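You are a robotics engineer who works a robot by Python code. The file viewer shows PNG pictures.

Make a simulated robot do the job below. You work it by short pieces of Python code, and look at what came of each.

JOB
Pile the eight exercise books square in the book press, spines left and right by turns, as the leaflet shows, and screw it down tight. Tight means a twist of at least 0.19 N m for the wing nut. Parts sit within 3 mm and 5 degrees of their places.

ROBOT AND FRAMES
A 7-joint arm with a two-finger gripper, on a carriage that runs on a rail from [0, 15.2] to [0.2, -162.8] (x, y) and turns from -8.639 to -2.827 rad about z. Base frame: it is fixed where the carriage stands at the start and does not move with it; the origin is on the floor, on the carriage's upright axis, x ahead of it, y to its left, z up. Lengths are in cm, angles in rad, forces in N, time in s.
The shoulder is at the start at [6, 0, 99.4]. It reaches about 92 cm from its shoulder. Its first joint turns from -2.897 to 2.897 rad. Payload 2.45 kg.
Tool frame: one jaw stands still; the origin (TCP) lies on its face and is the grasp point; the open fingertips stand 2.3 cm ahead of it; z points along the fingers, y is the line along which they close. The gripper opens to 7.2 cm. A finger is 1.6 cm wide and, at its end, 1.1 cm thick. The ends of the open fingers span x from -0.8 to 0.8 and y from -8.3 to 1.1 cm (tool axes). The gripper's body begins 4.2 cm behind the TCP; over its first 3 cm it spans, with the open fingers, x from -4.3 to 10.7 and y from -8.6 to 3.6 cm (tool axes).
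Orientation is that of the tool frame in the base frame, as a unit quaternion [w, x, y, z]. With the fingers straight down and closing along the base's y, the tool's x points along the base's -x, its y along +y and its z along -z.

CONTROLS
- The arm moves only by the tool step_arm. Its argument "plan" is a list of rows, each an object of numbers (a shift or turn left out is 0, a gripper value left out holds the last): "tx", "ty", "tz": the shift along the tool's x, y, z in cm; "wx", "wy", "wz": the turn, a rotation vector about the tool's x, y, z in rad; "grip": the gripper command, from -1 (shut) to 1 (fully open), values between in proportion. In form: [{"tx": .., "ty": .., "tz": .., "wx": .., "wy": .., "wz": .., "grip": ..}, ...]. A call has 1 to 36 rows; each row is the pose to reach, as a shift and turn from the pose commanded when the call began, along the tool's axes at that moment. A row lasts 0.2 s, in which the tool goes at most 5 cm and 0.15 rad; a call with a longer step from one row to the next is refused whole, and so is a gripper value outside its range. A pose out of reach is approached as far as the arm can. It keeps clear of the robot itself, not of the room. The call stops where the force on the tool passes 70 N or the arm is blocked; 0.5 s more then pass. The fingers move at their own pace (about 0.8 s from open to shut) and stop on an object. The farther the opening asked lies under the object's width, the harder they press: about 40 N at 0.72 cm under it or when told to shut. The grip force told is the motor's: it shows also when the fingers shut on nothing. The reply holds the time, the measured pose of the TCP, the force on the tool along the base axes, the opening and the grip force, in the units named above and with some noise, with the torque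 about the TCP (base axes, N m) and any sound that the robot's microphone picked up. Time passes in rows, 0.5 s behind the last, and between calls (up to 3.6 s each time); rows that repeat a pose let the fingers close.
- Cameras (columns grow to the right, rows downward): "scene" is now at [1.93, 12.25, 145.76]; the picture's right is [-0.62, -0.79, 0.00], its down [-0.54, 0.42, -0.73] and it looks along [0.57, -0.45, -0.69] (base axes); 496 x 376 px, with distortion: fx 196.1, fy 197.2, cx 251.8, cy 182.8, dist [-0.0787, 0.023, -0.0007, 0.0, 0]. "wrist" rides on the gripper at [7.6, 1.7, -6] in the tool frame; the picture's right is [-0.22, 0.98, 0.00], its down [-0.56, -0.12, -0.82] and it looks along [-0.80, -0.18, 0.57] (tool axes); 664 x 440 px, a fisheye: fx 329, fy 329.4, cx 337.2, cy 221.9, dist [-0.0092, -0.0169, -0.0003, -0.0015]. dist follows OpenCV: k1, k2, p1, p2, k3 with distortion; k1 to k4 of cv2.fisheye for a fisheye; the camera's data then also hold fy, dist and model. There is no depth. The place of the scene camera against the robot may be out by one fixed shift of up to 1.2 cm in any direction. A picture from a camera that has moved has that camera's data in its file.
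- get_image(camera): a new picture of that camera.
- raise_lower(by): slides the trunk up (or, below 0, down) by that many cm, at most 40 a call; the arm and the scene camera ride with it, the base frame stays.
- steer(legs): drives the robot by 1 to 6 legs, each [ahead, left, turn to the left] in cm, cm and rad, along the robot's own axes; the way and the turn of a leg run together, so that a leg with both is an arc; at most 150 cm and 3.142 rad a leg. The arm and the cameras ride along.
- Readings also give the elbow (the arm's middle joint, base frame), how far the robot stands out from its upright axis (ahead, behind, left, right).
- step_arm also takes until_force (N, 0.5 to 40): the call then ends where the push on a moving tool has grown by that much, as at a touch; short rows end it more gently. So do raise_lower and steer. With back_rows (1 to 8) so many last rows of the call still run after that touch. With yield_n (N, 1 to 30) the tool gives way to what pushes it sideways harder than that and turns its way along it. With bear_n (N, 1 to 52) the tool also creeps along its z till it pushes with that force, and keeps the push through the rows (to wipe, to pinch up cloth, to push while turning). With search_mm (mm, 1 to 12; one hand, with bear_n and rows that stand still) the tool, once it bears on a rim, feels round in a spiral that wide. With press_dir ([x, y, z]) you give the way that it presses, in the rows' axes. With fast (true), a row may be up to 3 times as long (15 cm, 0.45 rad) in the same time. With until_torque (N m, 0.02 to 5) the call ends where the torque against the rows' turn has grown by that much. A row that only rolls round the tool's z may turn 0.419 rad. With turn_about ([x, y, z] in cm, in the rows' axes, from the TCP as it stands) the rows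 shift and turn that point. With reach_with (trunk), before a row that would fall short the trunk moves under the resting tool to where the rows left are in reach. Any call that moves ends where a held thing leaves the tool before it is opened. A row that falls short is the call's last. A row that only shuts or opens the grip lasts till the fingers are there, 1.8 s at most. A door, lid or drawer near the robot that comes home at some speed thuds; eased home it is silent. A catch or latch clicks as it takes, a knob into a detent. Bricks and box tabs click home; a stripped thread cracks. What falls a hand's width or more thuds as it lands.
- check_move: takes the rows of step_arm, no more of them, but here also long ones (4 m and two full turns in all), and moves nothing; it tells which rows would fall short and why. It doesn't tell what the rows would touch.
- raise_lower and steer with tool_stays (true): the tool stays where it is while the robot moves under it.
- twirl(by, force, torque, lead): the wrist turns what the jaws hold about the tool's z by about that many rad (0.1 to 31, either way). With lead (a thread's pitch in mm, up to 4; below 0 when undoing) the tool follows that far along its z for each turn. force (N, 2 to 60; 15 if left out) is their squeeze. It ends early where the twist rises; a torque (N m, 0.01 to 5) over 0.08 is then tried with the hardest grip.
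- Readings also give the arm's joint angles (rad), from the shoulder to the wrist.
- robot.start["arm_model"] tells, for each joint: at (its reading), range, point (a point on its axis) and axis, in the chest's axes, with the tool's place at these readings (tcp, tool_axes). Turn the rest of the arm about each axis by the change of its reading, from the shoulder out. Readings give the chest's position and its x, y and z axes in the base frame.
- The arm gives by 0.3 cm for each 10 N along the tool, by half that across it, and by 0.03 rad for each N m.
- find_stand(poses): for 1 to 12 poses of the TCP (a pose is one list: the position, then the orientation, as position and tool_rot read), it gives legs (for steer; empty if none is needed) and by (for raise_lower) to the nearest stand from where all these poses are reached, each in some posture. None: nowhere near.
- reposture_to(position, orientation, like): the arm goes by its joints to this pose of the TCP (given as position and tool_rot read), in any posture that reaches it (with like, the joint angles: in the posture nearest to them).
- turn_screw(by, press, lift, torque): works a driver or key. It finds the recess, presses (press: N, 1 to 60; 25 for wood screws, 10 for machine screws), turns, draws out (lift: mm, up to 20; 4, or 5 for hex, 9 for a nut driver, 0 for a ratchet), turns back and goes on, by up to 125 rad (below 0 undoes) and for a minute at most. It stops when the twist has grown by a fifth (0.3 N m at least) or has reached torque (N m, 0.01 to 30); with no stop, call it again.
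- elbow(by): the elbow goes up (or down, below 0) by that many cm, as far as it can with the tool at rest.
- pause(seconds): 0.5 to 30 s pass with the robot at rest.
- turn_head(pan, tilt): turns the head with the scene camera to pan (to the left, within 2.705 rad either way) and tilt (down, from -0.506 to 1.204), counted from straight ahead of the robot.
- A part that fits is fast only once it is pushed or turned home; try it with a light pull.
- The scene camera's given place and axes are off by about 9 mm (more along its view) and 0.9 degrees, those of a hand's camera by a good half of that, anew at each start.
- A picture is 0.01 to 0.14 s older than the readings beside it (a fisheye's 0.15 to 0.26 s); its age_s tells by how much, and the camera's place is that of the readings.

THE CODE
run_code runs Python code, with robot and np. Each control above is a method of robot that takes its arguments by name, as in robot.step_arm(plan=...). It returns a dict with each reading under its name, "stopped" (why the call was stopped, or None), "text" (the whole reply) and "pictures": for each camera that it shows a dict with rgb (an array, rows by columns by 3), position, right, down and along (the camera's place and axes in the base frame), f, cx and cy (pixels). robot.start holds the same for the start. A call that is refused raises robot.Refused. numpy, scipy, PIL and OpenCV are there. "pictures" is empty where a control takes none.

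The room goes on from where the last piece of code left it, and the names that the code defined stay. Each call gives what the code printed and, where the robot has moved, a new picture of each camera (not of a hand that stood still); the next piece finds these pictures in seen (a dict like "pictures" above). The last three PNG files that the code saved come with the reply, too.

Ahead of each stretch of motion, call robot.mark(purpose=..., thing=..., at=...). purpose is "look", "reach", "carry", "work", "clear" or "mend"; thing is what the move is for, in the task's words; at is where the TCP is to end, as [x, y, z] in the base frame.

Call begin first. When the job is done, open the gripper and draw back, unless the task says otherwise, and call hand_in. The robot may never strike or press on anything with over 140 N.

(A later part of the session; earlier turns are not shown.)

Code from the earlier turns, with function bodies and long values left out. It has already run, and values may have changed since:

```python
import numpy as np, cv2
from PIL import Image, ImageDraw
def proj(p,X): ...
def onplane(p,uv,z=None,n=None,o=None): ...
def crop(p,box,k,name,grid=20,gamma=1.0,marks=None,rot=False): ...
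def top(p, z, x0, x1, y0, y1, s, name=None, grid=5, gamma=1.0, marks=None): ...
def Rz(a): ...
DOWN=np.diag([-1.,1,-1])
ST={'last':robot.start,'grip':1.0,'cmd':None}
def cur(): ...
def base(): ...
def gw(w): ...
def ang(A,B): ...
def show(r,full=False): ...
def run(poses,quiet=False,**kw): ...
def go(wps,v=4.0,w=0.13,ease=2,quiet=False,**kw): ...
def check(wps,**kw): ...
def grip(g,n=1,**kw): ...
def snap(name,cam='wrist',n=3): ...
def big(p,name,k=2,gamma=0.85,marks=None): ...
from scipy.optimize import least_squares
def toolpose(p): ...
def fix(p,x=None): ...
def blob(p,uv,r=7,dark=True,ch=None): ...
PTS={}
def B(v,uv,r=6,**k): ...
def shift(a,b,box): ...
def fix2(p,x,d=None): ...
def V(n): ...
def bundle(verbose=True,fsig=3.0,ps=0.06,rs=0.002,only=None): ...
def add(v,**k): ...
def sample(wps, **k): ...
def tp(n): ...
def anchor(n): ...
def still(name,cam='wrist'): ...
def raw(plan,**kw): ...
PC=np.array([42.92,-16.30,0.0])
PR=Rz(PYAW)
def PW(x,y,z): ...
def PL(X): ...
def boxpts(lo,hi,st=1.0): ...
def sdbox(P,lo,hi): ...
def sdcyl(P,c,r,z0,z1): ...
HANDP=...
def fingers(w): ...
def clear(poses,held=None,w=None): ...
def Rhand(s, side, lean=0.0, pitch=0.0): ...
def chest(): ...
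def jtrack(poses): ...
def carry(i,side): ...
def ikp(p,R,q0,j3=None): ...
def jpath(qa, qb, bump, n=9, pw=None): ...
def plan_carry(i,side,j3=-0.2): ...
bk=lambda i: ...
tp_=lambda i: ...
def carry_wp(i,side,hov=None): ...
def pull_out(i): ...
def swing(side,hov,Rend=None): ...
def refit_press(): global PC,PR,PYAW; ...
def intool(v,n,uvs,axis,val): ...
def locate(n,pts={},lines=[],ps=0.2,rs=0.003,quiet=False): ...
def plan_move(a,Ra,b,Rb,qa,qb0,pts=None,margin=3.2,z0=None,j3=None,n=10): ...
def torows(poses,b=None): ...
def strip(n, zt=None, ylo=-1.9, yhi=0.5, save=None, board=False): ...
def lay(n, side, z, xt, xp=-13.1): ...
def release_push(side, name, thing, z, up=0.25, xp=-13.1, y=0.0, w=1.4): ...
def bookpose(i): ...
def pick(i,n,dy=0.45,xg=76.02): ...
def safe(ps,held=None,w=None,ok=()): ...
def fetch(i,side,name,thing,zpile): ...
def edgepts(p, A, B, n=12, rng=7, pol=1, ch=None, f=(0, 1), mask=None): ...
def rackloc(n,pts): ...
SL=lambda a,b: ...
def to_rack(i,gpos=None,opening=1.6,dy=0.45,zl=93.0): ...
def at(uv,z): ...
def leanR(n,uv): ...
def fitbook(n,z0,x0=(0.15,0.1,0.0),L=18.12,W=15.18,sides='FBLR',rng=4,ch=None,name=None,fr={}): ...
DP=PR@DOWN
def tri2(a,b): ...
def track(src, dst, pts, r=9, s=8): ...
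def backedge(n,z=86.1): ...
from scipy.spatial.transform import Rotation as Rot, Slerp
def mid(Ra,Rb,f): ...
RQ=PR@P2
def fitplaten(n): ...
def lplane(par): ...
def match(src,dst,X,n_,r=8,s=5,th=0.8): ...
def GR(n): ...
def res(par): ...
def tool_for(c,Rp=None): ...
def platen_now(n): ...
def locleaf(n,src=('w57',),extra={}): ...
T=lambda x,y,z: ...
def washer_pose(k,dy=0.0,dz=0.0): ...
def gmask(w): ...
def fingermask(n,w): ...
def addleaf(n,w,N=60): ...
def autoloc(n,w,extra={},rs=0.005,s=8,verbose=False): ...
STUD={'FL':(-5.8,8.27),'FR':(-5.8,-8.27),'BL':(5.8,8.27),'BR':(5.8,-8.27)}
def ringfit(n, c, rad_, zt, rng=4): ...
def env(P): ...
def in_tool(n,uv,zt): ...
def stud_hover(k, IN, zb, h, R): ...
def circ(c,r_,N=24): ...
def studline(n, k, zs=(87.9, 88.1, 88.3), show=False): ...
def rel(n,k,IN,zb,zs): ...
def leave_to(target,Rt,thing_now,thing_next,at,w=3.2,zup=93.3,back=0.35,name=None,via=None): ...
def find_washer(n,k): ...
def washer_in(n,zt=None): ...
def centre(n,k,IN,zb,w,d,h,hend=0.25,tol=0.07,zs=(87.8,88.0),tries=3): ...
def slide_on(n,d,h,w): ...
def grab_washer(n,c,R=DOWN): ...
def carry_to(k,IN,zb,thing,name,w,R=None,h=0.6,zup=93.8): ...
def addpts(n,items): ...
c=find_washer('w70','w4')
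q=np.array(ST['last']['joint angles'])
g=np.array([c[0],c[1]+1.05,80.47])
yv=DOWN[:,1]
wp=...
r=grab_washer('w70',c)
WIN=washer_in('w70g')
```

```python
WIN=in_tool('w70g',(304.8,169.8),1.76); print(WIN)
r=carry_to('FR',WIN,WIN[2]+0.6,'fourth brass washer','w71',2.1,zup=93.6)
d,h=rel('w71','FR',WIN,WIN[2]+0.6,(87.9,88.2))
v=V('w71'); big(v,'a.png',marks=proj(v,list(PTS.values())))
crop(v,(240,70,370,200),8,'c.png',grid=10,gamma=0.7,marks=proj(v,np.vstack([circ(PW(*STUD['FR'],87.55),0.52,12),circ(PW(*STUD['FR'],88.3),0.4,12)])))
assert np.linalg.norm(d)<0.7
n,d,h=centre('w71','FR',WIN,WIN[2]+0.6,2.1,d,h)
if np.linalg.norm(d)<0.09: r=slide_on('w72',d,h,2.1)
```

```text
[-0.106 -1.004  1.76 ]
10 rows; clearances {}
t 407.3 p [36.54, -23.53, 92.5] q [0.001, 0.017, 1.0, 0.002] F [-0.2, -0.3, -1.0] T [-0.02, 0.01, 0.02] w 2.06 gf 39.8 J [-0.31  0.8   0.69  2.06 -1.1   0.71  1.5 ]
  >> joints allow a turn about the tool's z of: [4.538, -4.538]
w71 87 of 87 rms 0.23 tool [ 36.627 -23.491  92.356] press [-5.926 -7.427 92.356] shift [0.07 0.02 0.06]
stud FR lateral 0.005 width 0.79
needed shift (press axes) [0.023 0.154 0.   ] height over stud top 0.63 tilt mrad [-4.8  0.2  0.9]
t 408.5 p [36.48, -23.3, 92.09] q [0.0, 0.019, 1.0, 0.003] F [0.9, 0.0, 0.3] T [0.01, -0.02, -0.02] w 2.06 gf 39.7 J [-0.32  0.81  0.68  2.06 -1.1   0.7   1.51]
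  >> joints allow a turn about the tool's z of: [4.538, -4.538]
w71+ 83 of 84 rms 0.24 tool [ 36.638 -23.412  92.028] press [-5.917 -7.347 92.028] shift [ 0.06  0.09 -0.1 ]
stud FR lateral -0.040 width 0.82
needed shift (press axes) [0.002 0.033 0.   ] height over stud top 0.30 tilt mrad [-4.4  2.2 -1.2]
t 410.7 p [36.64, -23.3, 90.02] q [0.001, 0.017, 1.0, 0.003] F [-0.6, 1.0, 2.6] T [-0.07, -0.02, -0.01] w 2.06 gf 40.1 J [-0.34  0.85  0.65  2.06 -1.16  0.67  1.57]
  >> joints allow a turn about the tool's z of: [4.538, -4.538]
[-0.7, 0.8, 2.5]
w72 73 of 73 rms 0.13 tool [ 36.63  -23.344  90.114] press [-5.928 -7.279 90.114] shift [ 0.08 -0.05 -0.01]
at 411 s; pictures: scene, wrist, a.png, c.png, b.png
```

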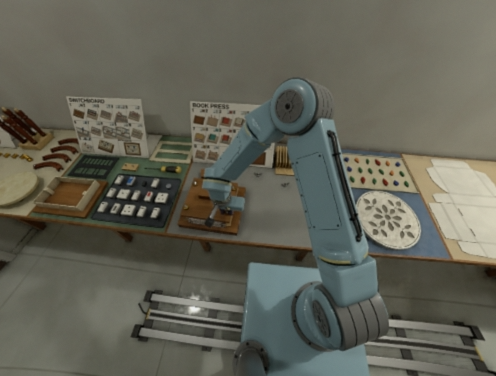

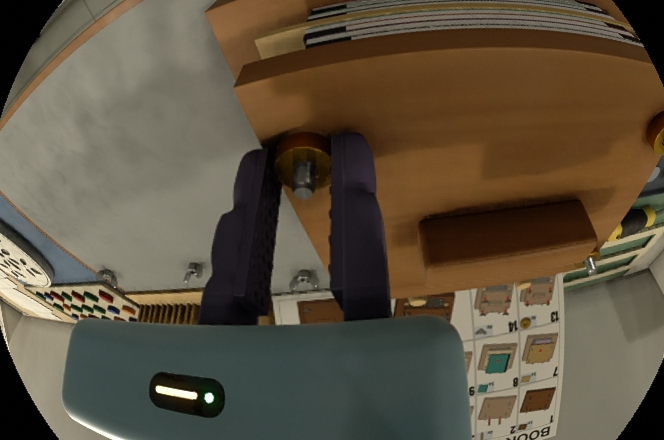

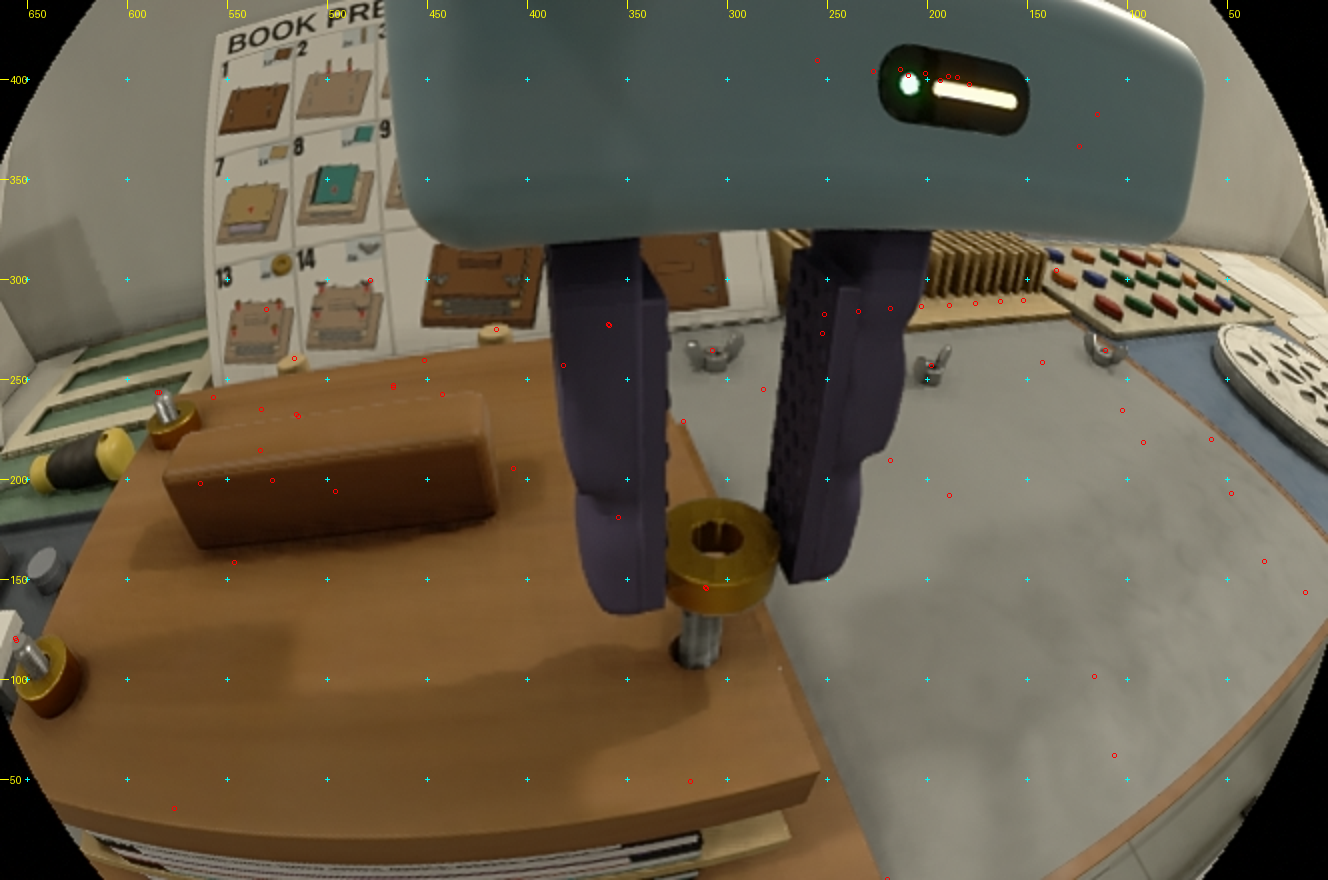

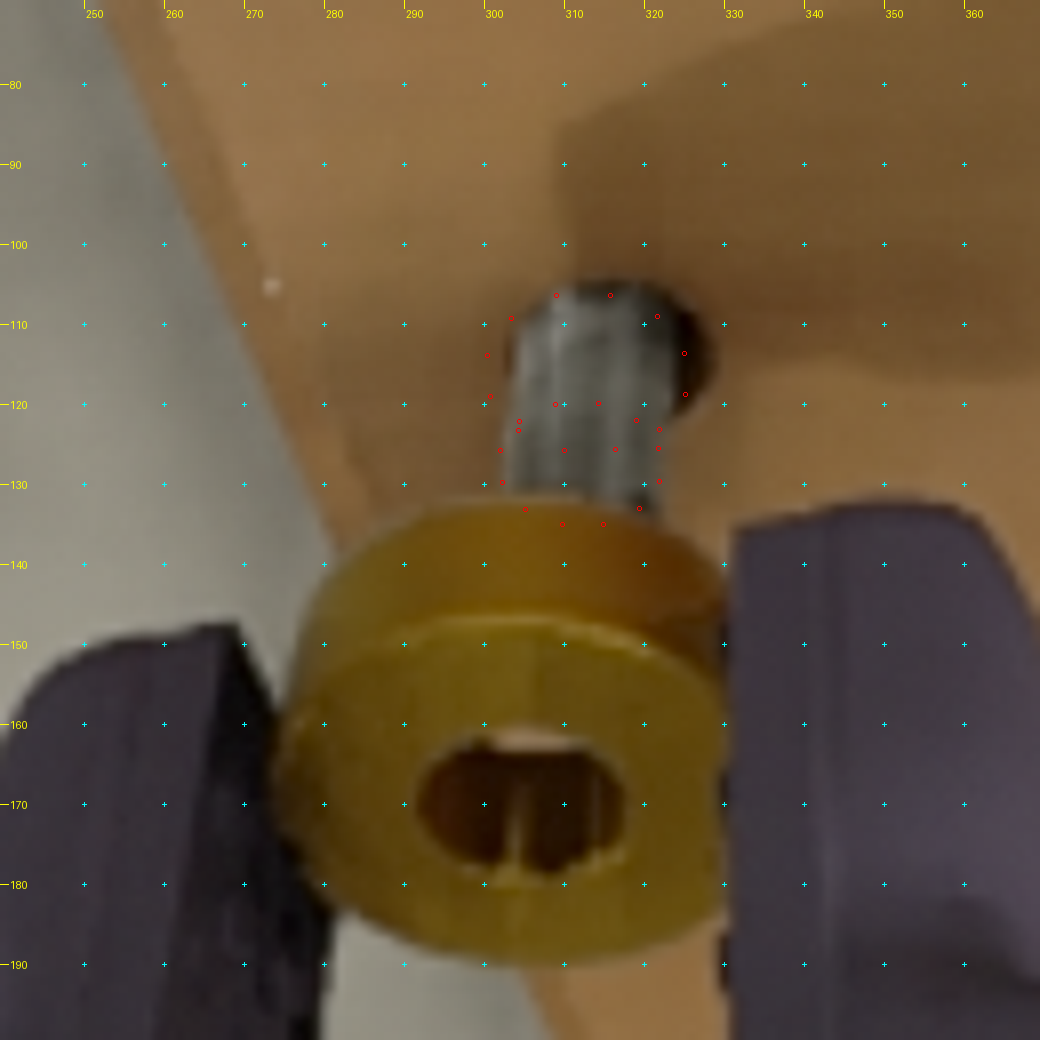

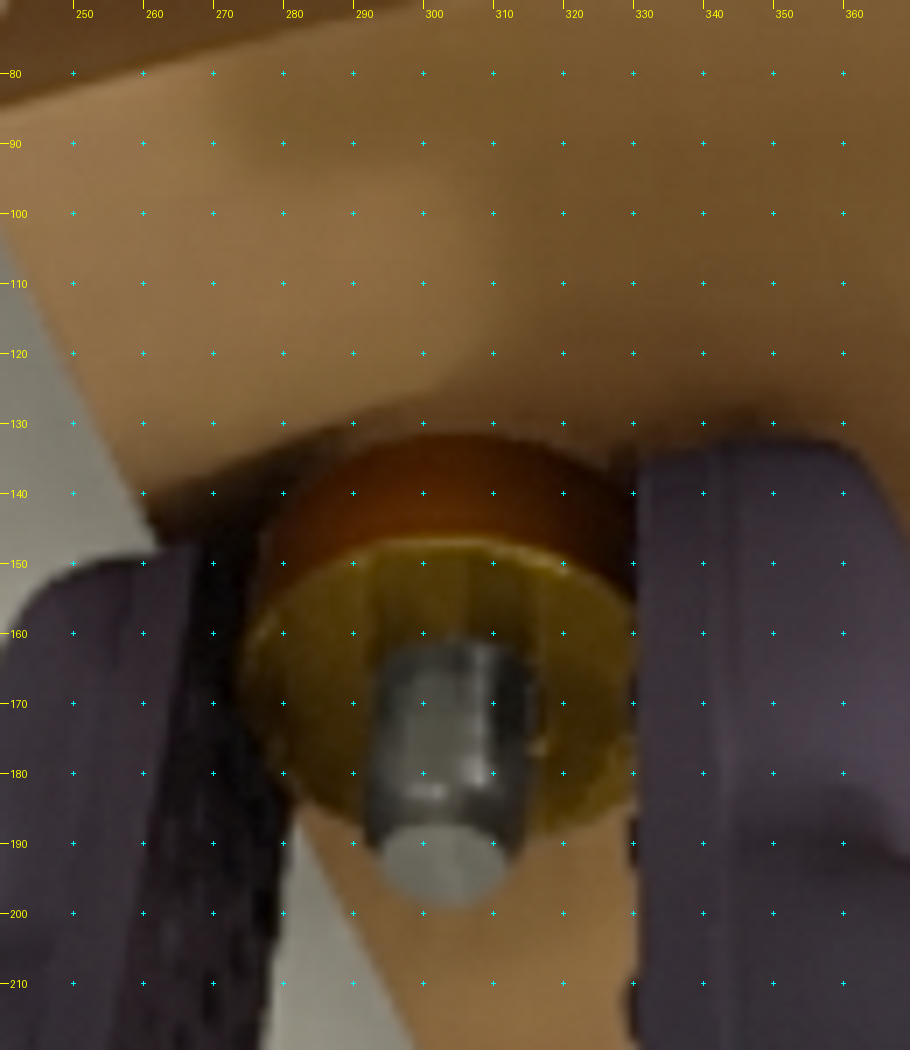

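```python
ims=[]
for k,n in (('n1','w60'),('n2','w52'),('n3','w64'),('n4','w64')):
    c=PTS[k]; im=top(V(n),80.1,c[0]-3,c[0]+3,c[1]-3,c[1]+3,70,'t.png',grid=1,gamma=0.8); ims.append(np.array(Image.open('t.png').convert('RGB'))[:418,:418])
Image.fromarray(np.vstack([np.hstack(ims[:2]),np.hstack(ims[2:])])).save('a.png')
print(HANDP.min(0),HANDP.max(0),fingers(2.8).min(0),fingers(2.8).max(0))
```

```text
[ -5.  -9. -24.] [10.7  5.  -4.2] [-0.8 -4.1 -4.2] [0.8 1.3 2.3]
at 411 s; pictures: t.png, a.png
```

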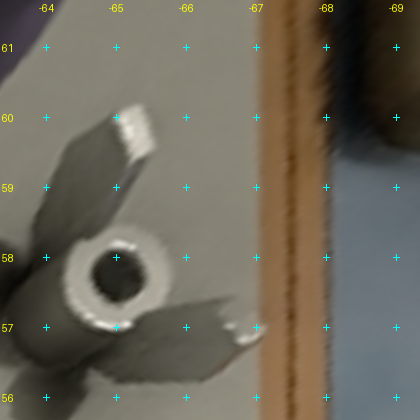

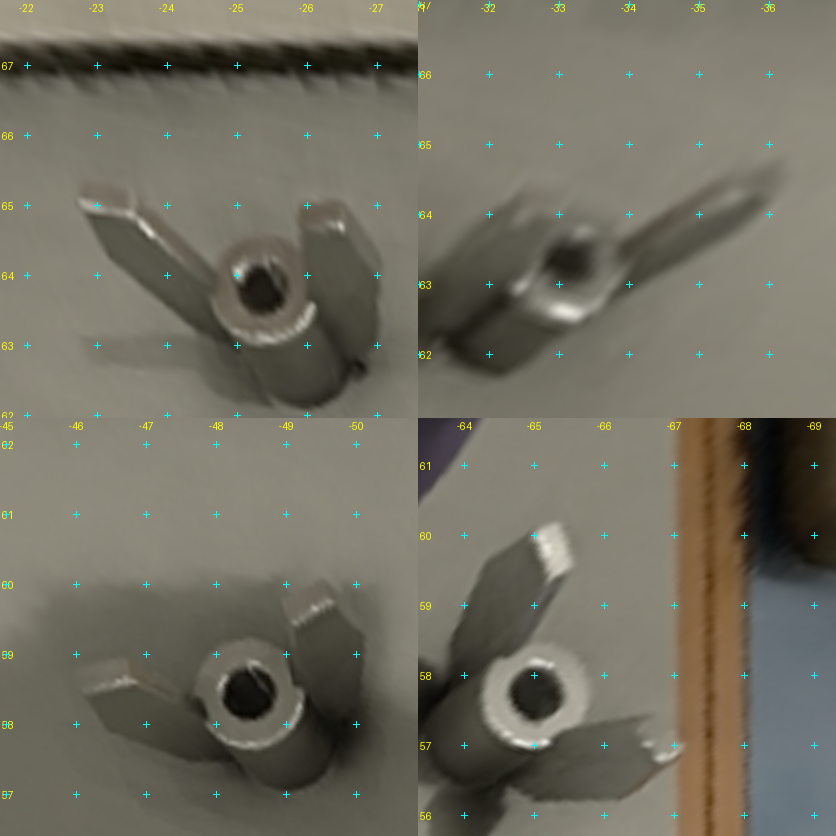

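```python
NUT={'n1':[64.91,-24.71,86],'n2':[64.08,-33.95,97],'n3':[59.30,-47.87,290],'n4':[58.52,-66.1,209]}
def nut_pose(c,dy=0.0,dz=0.0):
    R=Rz(np.radians(c[2])-np.pi)@DOWN; return np.array([c[0],c[1],80.58+dz])+R[:,1]*(0.76+dy),R
hp,Rn=nut_pose(NUT['n3'],0.55,4.2); print(hp,Rn.round(2))
p=leave_to(hp,Rn,'fourth brass washer','first wing nut',nut_pose(NUT['n3'])[0],w=2.9,name='w73',zup=93.3)
big(p,'a.png',marks=proj(V('w73'),list(PTS.values())))
```

```text
[ 58.069 -48.318  84.78 ] [[ 0.34 -0.94  0.  ]
 [-0.94 -0.34  0.  ]
 [ 0.    0.   -1.  ]]
20 rows; clearances {('fing', 'stud'): (1.75, 2)}
t 416.1 p [57.99, -48.42, 85.03] q [-0.003, 0.819, -0.574, 0.0] F [0.3, -0.7, 0.0] T [-0.02, 0.03, -0.03] w 2.85 gf 0.2 J [ 0.37  1.12  0.79  1.76 -1.37  0.92 -1.14]
  >> joints allow a turn about the tool's z of: [6.283, -1.745]
at 417 s; pictures: scene, wrist, a.png
```

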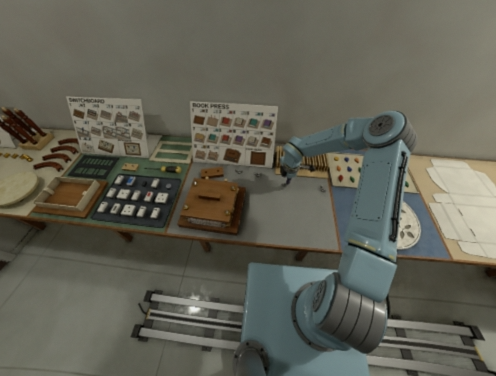

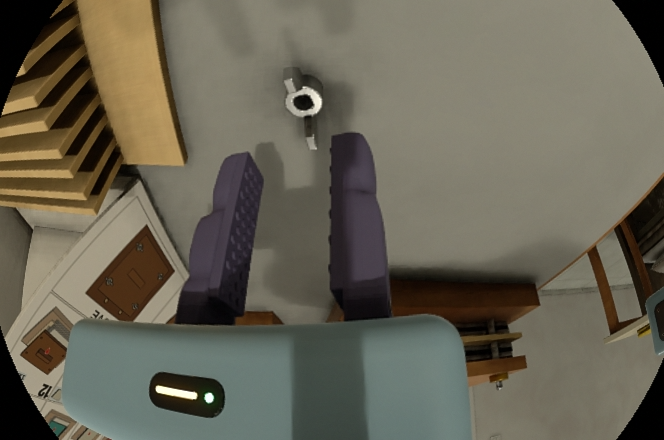

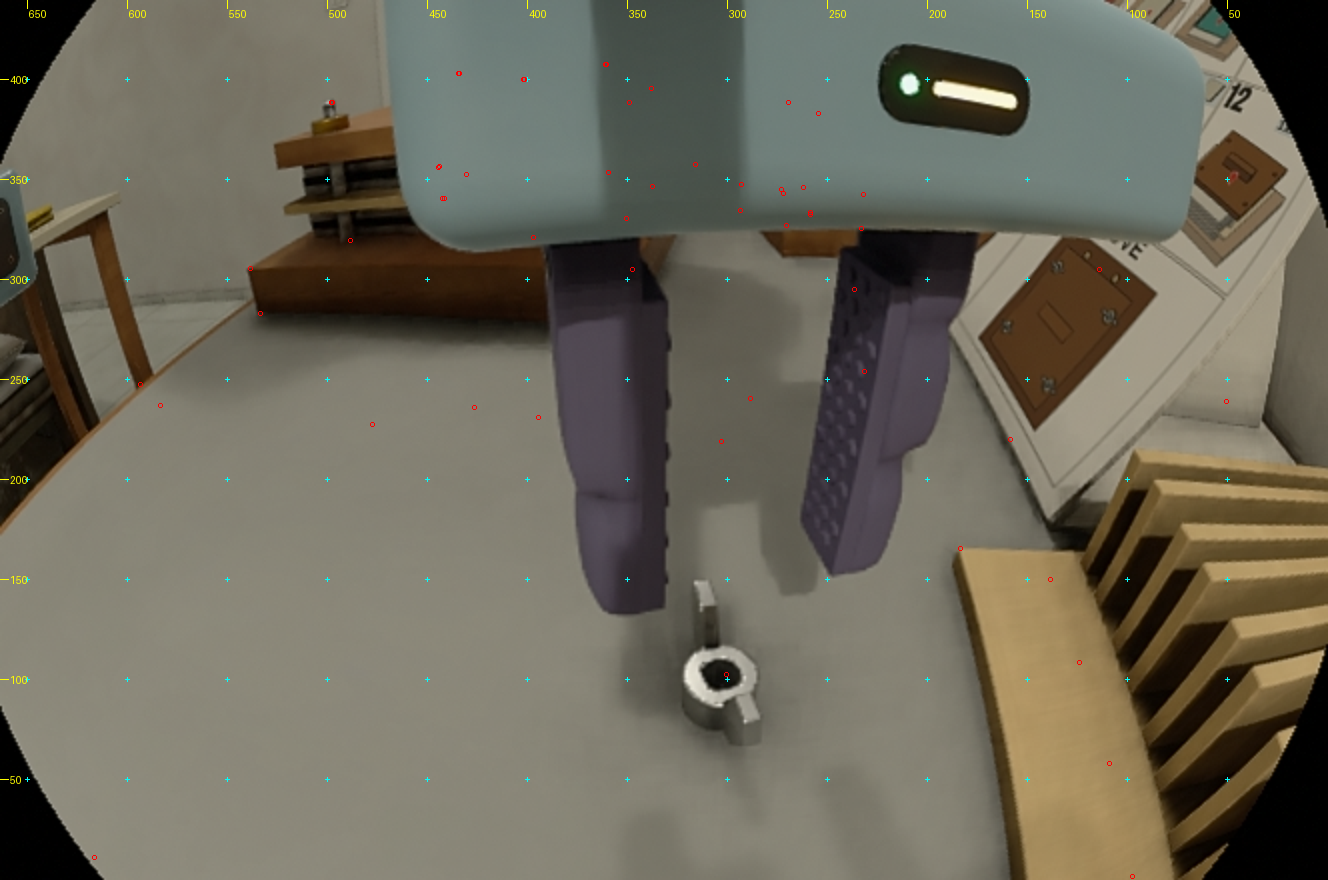

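```python
autoloc('w73',2.9,extra={'rack_FL':(186.0,164.0),'base_FR':(538.6,304.5),'tFR':(498.8,387.5)})
def find_nut(n,k,file='a.png'):
    v=V(n); c0=np.r_[NUT[k][:2],79.1]; uv=proj(v,c0[None])[0]; u=B(n,tuple(uv),r=12); u=B(n,u,r=11)
    c=onplane(v,np.array(u,float),z=79.1).reshape(3); print(k,'seen at',c.round(2),'model',c0.round(2),u)
    a=np.radians(NUT[k][2]); dd=np.array([np.cos(a),np.sin(a),0])
    crop(v,(int(uv[0])-55,max(int(uv[1])-55,0),int(uv[0])+55,int(uv[1])+65),8,file,grid=10,marks=proj(v,np.vstack([circ(c,0.8,16),c+[0,0,1]+1.55*dd,c+[0,0,1]-1.55*dd]))); return c
c=find_nut('w73','n3')
```

```text
w73 7 of 7 rms 0.40 tool [ 58.229 -48.381  84.988] press [ 16.558 -31.524  84.988] shift [0.25 0.09 0.01]
n3 seen at [ 59.48 -47.86  79.1 ] model [ 59.3  -47.87  79.1 ] (np.float64(302.89), np.float64(102.11))
at 417 s; pictures: a.png
```

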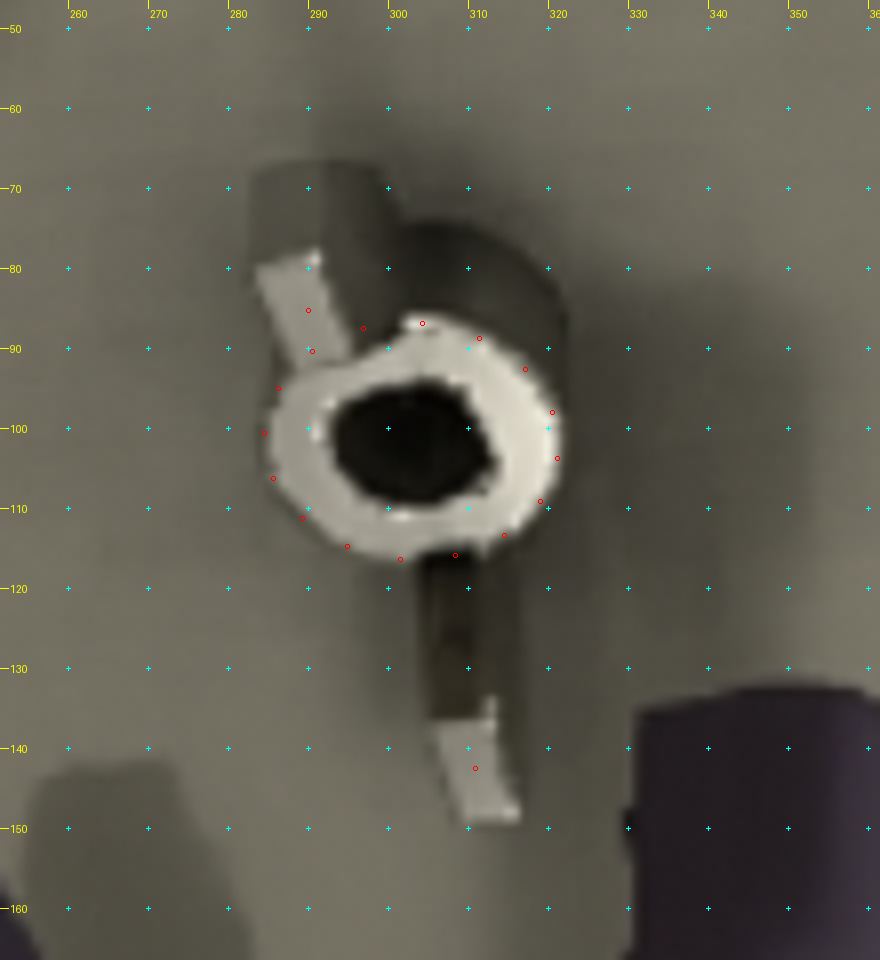

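```python
def grab_nut(n,c,k):
    anchor(n); g,R=nut_pose([c[0],c[1],NUT[k][2]]); g[2]=80.55; yv=R[:,1]
    wp=[(g+0.6*yv+[0,0,1.6],R,None,1.5),(g+0.55*yv+[0,0,0.05],R,None,0.8),(g+0.02*yv,R,None,0.45)]
    ps=sample(wp,ease=1)+[(wp[-1][0],R,-1.0)]*3
    r=run(ps); p=still(n+'g'); print(tp(n+'g')[0],ST['last']['position']); return r
r=grab_nut('w73',c,'n3')
v=V('w73g'); crop(v,(230,100,370,240),7,'a.png',grid=10,gamma=0.6)
```

```text
t 419.2 p [58.65, -48.33, 80.55] q [-0.001, 0.818, -0.575, 0.002] F [-0.8, 0.6, 0.3] T [0.02, -0.03, 0.01] w 1.56 gf 39.7 J [ 0.33  1.2   0.73  1.7  -1.4   0.86 -1.1 ]
  >> mean force: [0.21, 0.31, -0.03]
  >> joints allow a turn about the tool's z of: [6.109, -1.92]
[ 58.683 -48.313  80.446] [58.65, -48.33, 80.55]
at 420 s; pictures: scene, wrist, a.png
```

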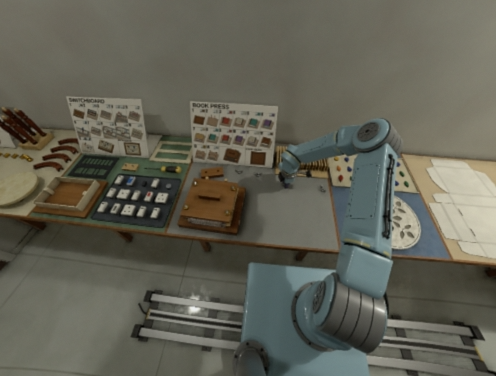

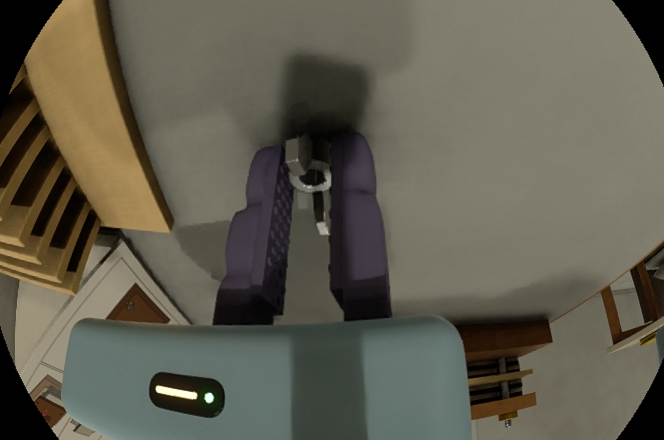

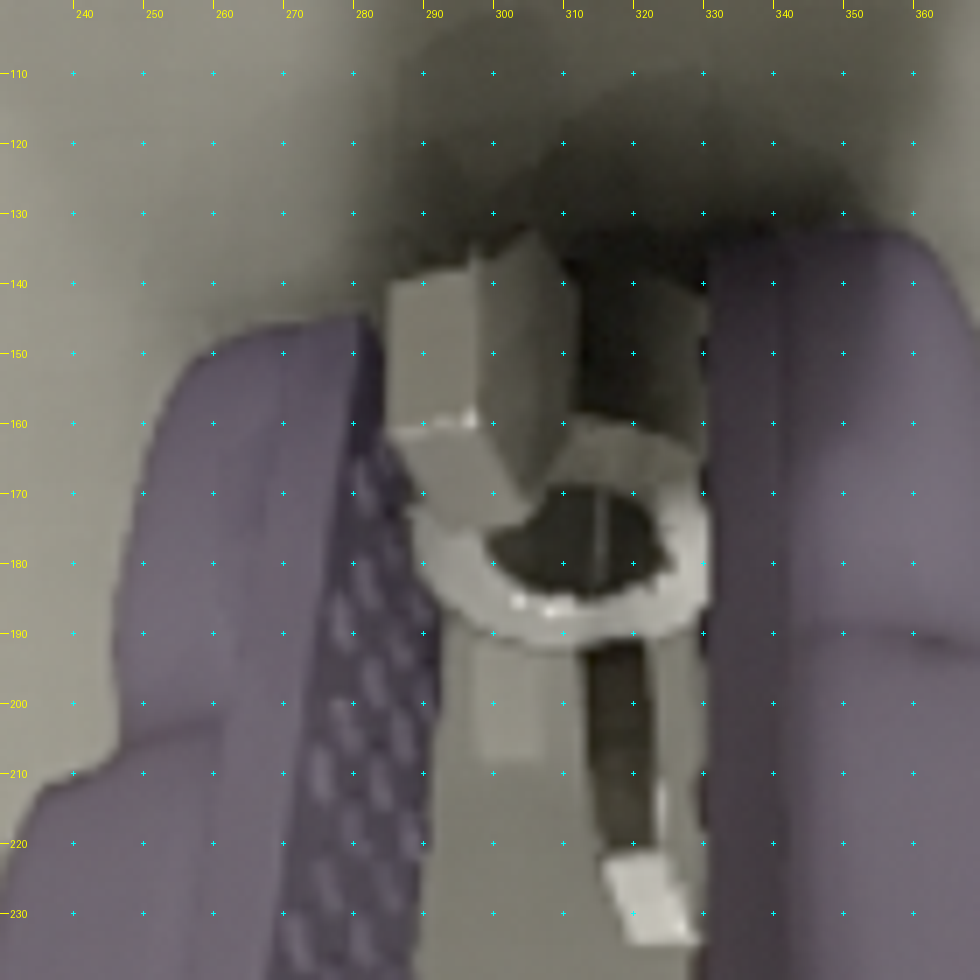

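```python
def fitnut(n,bore,near,far,w,z0):
    v=V(n); t,R=tp(n)
    def pts(q):
        c=np.array(q[:3]); Rq=Rot.from_rotvec([0,q[4],q[3]]).as_matrix()
        return c+np.array([[0,0,0],[1.56,0,-1.0],[-1.56,0,-1.0]])@Rq.T
    def res(q):
        uv=proj(v,t+pts(q)@R.T); return np.r_[(uv-np.array([bore,near,far])).ravel()/0.6,(q[1]+w/2)/0.03,(q[2]-z0)/0.08,q[4]/0.01]
    s=least_squares(res,[0,-w/2,z0,0,0]); print('nut in hand',s.x.round(3),'res',s.fun.round(1)); return s.x
for z_ in (1.3,1.4,1.5): print(in_tool('w73g',(311.8,176.8),z_))
NIN=fitnut('w73g',(311.8,176.8),(295.3,167.5),(322.3,228),1.56,1.4)
```

```text
[-0.025 -0.71   1.3  ]
[-0.13  -0.743  1.4  ]
[-0.235 -0.776  1.5  ]
nut in hand [-0.151 -0.757  1.391 -0.002 -0.002] res [-0.4  1.1 -0.  -0.1 -0.1 -1.   0.8 -0.1 -0.2]
at 420 s; pictures: none, as the robot has not moved
```

```python
_env1=env
def env(P):
    d=_env1(P); d.pop('nuts',None); L=(P-np.r_[PC[:2],0])@PR
    if ONTABLE: d['nuts']=np.min([sdcyl(P,NUT[k][:2],2.05,78,80.1) if False else np.maximum(np.linalg.norm(P[:,:2]-NUT[k][:2],axis=1)-2.05,P[:,2]-80.1) for k in ONTABLE],0)
    if ONSTUD: d['fitted']=np.min([np.maximum(np.linalg.norm(L[:,:2]-STUD[k],axis=1)-2.05,L[:,2]-90.4) for k in ONSTUD],0)
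    return d
ONTABLE=['n1','n2','n4']; ONSTUD=[]
def rel(n,k,IN,zb,zs):
    S=studline(n,k,zs); t,R=tp(n); Wc=t+R@[IN[0],IN[1],zb]; d=S-Wc; d[2]=0
    print('needed shift (press axes)',(PR.T@d).round(3),'height over stud top %.2f'%(Wc[2]-89.36),'lean mrad',(PR.T@R[:,2]*1000)[:2].round(1)); return d,Wc[2]-89.36
r=carry_to('BR',NIN,NIN[2]+1.0,'first wing nut','w74',1.6,R=RQ,zup=93.6)
d,h=rel('w74','BR',NIN,NIN[2]+1.0,(88.4,88.75))
v=V('w74'); big(v,'a.png',marks=proj(v,list(PTS.values())))
crop(v,(240,70,370,200),8,'c.png',grid=10,gamma=0.7,marks=proj(v,np.vstack([circ(PW(*STUD['BR'],88.2),1.1,16),circ(PW(*STUD['BR'],88.6),0.4,12)])))
```

```text
7 rows; clearances {}
t 422.4 p [47.42, -24.85, 92.12] q [0.0, -0.693, 0.721, 0.0] F [-0.4, 0.1, 1.1] T [0.01, 0.03, -0.04] w 1.56 gf 39.7 J [-0.08  0.99  0.88  1.8  -1.27  1.02 -0.35]
  >> joints allow a turn about the tool's z of: [6.109, -2.618]
w74 55 of 55 rms 0.21 tool [ 47.45  -24.979  92.21 ] press [ 4.943 -8.525 92.21 ] shift [-0.02  0.06  0.16]
stud BR lateral -0.010 width 0.78
needed shift (press axes) [0.107 0.112 0.   ] height over stud top 0.46 lean mrad [ 0.7 -4.2]
at 423 s; pictures: scene, wrist, a.png, c.png
```

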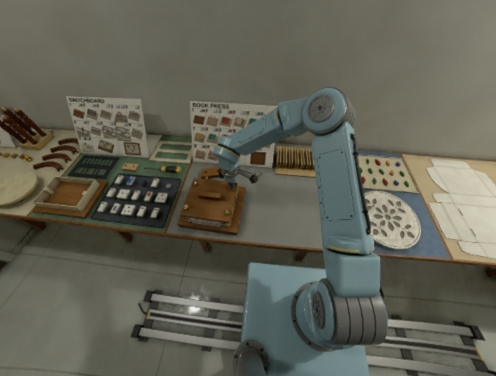

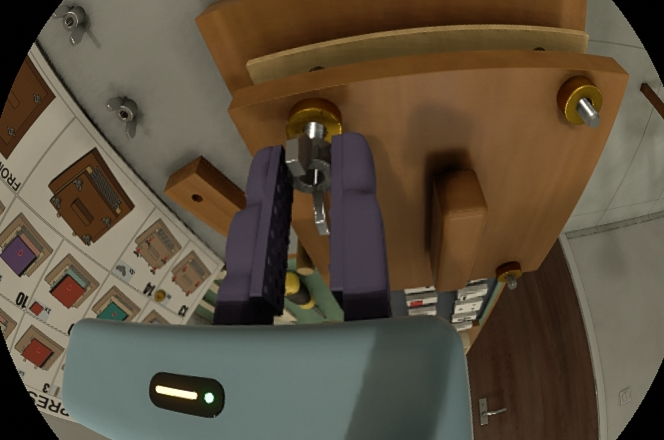

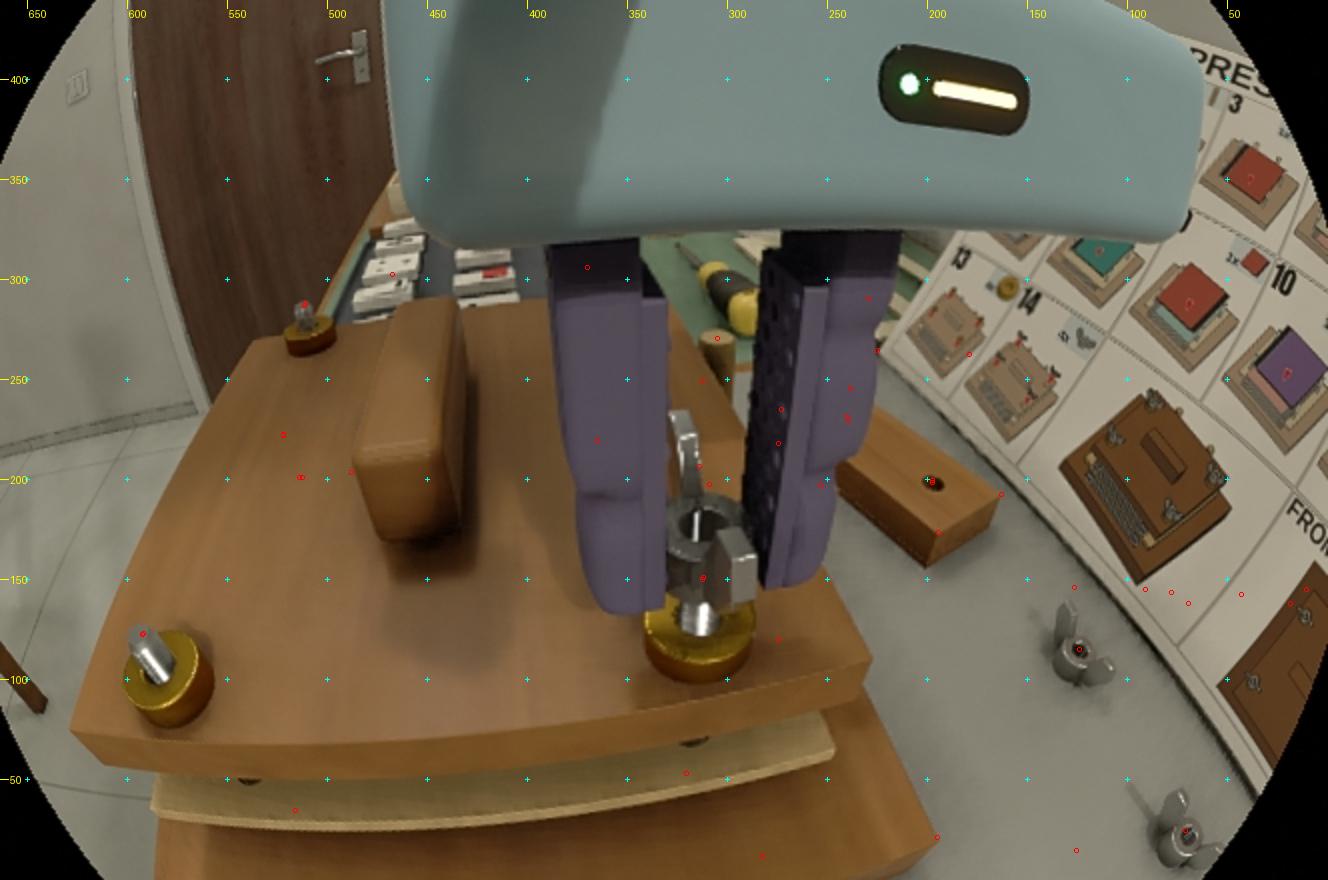

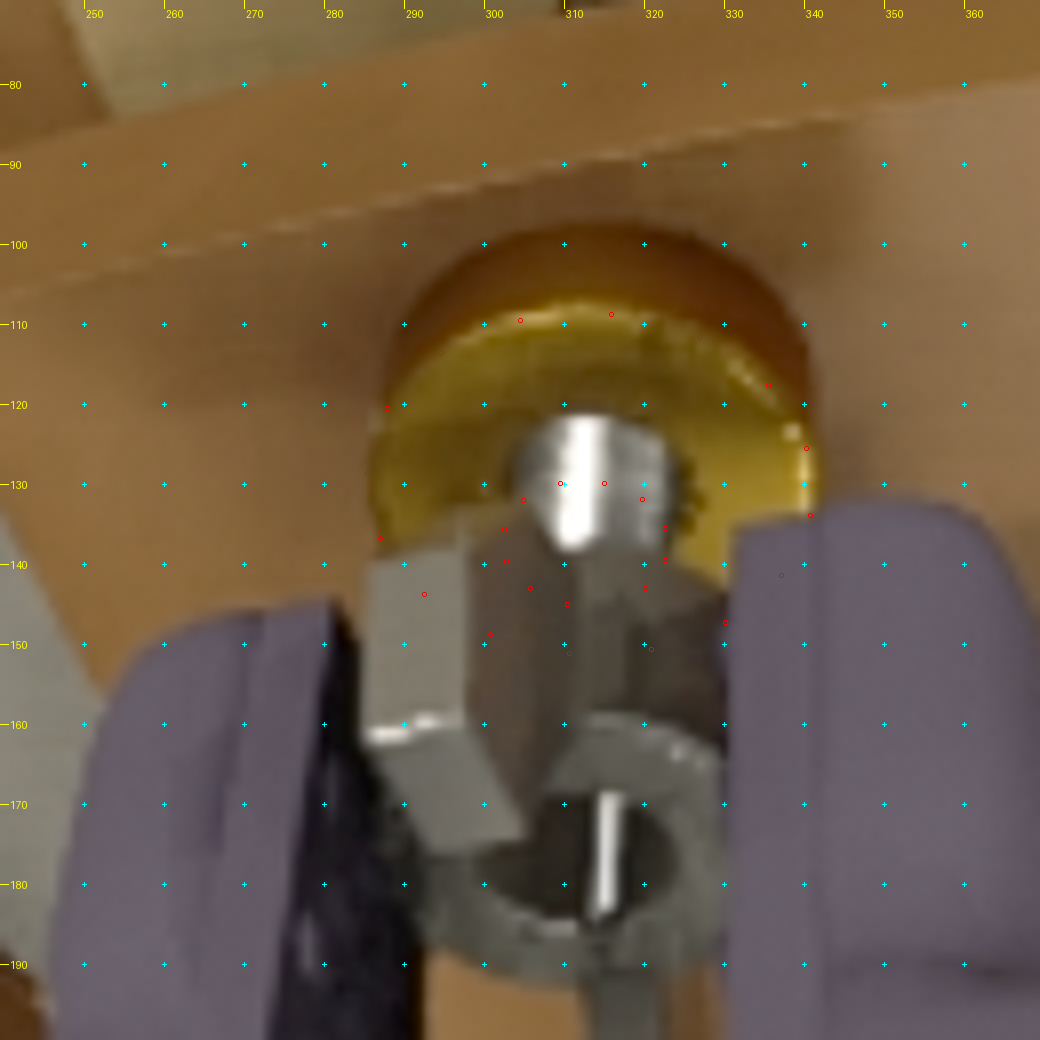

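```python
addpts('w74',[((228,110),87.55),((628,74),87.55),((592,122),89.36),((511.5,286.5),89.36),((196.5,198),80.15),((536,270),87.55)])
d,h=rel('w74','BR',NIN,NIN[2]+1.0,(88.15,88.3))
n,d,h=centre('w74','BR',NIN,NIN[2]+1.0,1.6,d,h,hend=0.2,zs=(88.1,88.25))
if np.linalg.norm(d)<0.09:
    b,Rb=base()
    r=go([(b+d+[0,0,-h-0.1],Rb,None,0.15),(b+d+[0,0,-(h+1.2)],Rb,None,0.15)],ease=1,until_force=3)
    p=still('w75'); print(ST['last']['wrist_force'],ST['last'].get('ft_torque')); autoloc('w75',1.6)
    t,R=tp('w75'); Wc=t+R@[NIN[0],NIN[1],NIN[2]+1]; print('nut underside',PL(Wc))
    crop(V('w75'),(240,90,370,240),7,'b.png',grid=10,gamma=0.7)
```

```text
stud BR lateral 0.025 width 0.79
needed shift (press axes) [0.074 0.123 0.   ] height over stud top 0.46 lean mrad [ 0.7 -4.2]
t 423.5 p [47.49, -24.9, 91.83] q [0.0, -0.693, 0.721, 0.0] F [-0.1, -0.1, -1.0] T [0.0, 0.0, -0.02] w 1.56 gf 39.5 J [-0.08  1.    0.87  1.79 -1.27  1.01 -0.35]
  >> joints allow a turn about the tool's z of: [6.109, -2.618]
w74+ 60 of 60 rms 0.21 tool [ 47.552 -24.99   91.96 ] press [ 5.046 -8.532 91.96 ] shift [-0.02 -0.05  0.  ]
stud BR lateral 0.060 width 0.74
needed shift (press axes) [-0.06   0.141  0.   ] height over stud top 0.21 lean mrad [-0.1 -4.3]
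t 424.6 p [47.46, -24.85, 91.87] q [0.0, -0.693, 0.721, 0.0] F [-0.6, 0.2, 0.1] T [-0.01, 0.0, -0.02] w 1.56 gf 40.0 J [-0.08  1.    0.87  1.79 -1.27  1.01 -0.35]
  >> joints allow a turn about the tool's z of: [6.109, -2.618]
w74++ 60 of 60 rms 0.21 tool [ 47.454 -24.843  91.969] press [ 4.943 -8.388 91.969] shift [ 0.06 -0.14  0.03]
stud BR lateral 0.015 width 0.79
needed shift (press axes) [ 0.085 -0.015  0.   ] height over stud top 0.22 lean mrad [ 0.5 -4.9]
t 425.6 p [47.49, -24.7, 91.9] q [0.0, -0.693, 0.721, 0.0] F [0.4, 1.1, -0.9] T [-0.05, 0.0, 0.0] w 1.56 gf 39.6 J [-0.08  1.    0.87  1.79 -1.27  1.01 -0.35]
  >> joints allow a turn about the tool's z of: [6.109, -2.618]
w74+++ 60 of 60 rms 0.23 tool [ 47.544 -24.839  91.965] press [ 5.033 -8.381 91.965] shift [ 0.04 -0.05 -0.01]
stud BR lateral 0.035 width 0.79
needed shift (press axes) [-0.022 -0.017  0.   ] height over stud top 0.21 lean mrad [-0.3 -4.5]
t: 427.2
position: [47.49, -24.7, 91.88]
tool_rot: [0.0, -0.693, 0.721, 0.0]
wrist_force: [0.0, -0.7, -0.1]
ft_torque: [0.01, -0.01, -0.02]
gripper_width: 1.56
gripper_force: 39.2
joint angles: [-0.084, 0.998, 0.871, 1.791, -1.272, 1.012, -0.351]
elbow: [40.84, -50.34, 129.34]
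joints allow a turn about the tool's z of: [6.109, -2.618]
trunk travel left (down, up): [-57.8, 1.2]
robot x, y, heading: [-0.39, -56.43, -0.001]
stands out: [55.4, 22.8, 92.5, 127.5]
chest position: [-0.0, -56.23, 109.47]
chest axes: [[1.0, 0.0038, 0.0], [-0.0038, 1.0, 0.0], [0.0, 0.0, 1.0]]
head pan, tilt: [0.099, 0.951]
stopped in row 3: the force on the tool changed by as much as was asked; the commanded pose now lies on the row's line, as far along as the tool got
[0.7, -0.4, 0.0] [-0.02, 0.02, 0.02]
w75 60 of 60 rms 0.23 tool [ 47.548 -24.847  91.941] press [ 5.038 -8.389 91.941] shift [ 0.03 -0.05 -0.  ]
nut underside [ 5.794 -8.25  89.549]
at 428 s; pictures: scene, wrist, b.png
```

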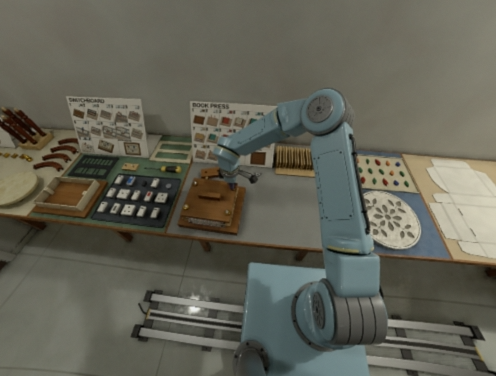

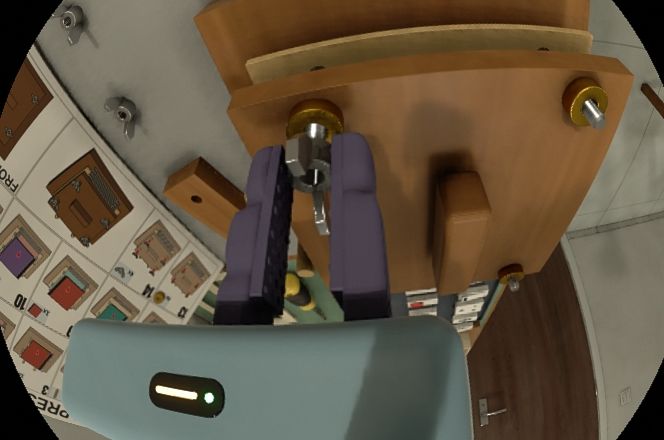

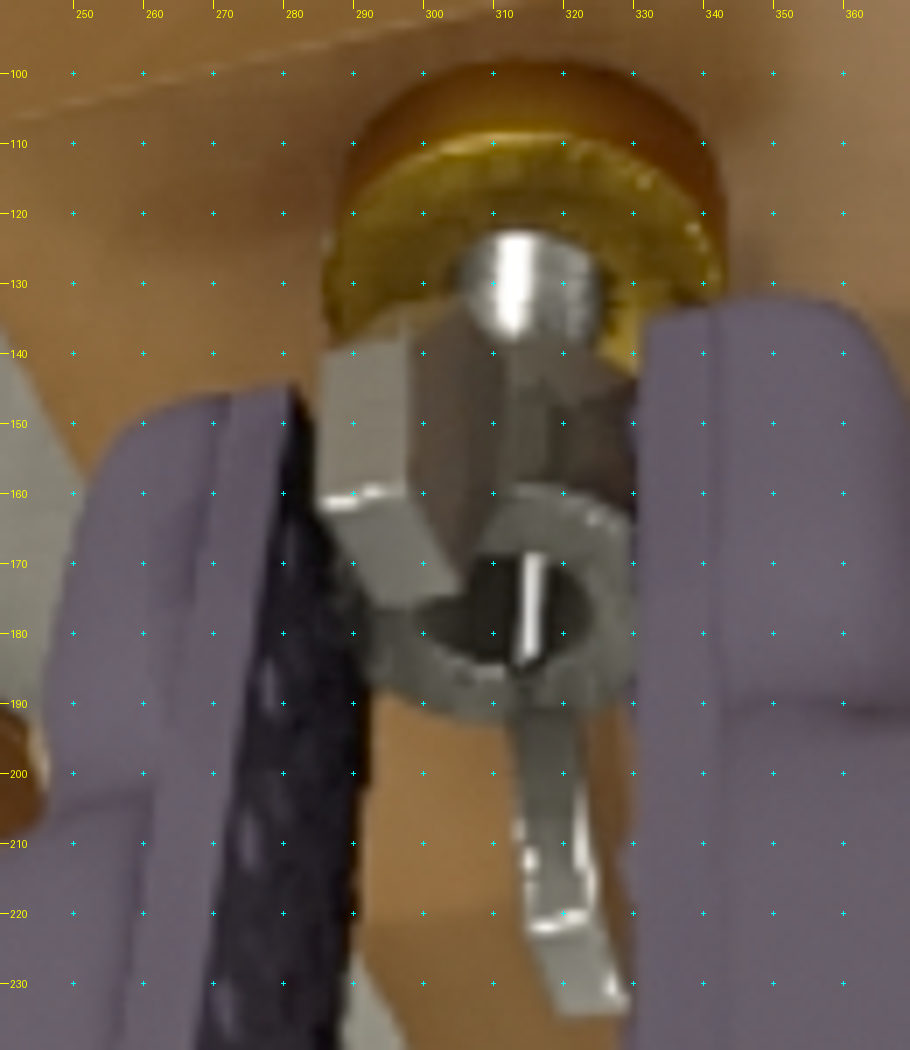

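```python
r=raw([{}]*6,bear_n=5); print(r['text'])
p=still('w76'); print(ST['last']['wrist_force'],ST['last'].get('ft_torque')); autoloc('w76',1.6)
t,R=tp('w76'); Wc=t+R@[NIN[0],NIN[1],NIN[2]+1]; print('nut underside',PL(Wc))
crop(V('w76'),(240,90,370,240),7,'b.png',grid=10,gamma=0.7)
```

```text
t 429.1 p [47.48, -24.66, 91.87] q [0.001, -0.693, 0.721, 0.0] F [-0.7, -1.1, 5.6] T [-0.02, 0.0, -0.03] w 1.56 gf 39.6 J [-0.09  1.    0.87  1.79 -1.27  1.01 -0.35]
  >> mean force: [0.05, -0.68, 4.54]
  >> joints allow a turn about the tool's z of: [6.109, -2.618]
t: 429.1
position: [47.48, -24.66, 91.87]
tool_rot: [0.001, -0.693, 0.721, 0.0]
wrist_force: [-0.7, -1.1, 5.6]
mean force: [0.05, -0.68, 4.54]
ft_torque: [-0.02, 0.0, -0.03]
gripper_width: 1.56
gripper_force: 39.6
joint angles: [-0.086, 0.998, 0.869, 1.791, -1.274, 1.012, -0.349]
elbow: [40.84, -50.34, 129.34]
joints allow a turn about the tool's z of: [6.109, -2.618]
trunk travel left (down, up): [-57.8, 1.2]
robot x, y, heading: [-0.39, -56.43, -0.001]
stands out: [55.4, 22.8, 92.5, 127.5]
chest position: [-0.02, -56.24, 109.47]
chest axes: [[1.0, 0.0038, 0.0002], [-0.0038, 1.0, 0.0002], [-0.0002, -0.0002, 1.0]]
head pan, tilt: [0.099, 0.951]
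[0.1, -1.4, 4.4] [-0.03, -0.08, 0.03]
w76 60 of 60 rms 0.23 tool [ 47.545 -24.799  91.932] press [ 5.032 -8.341 91.932] shift [ 0.03 -0.04 -0.  ]
nut underside [ 5.794 -8.203 89.542]
at 430 s; pictures: scene, wrist, b.png
```

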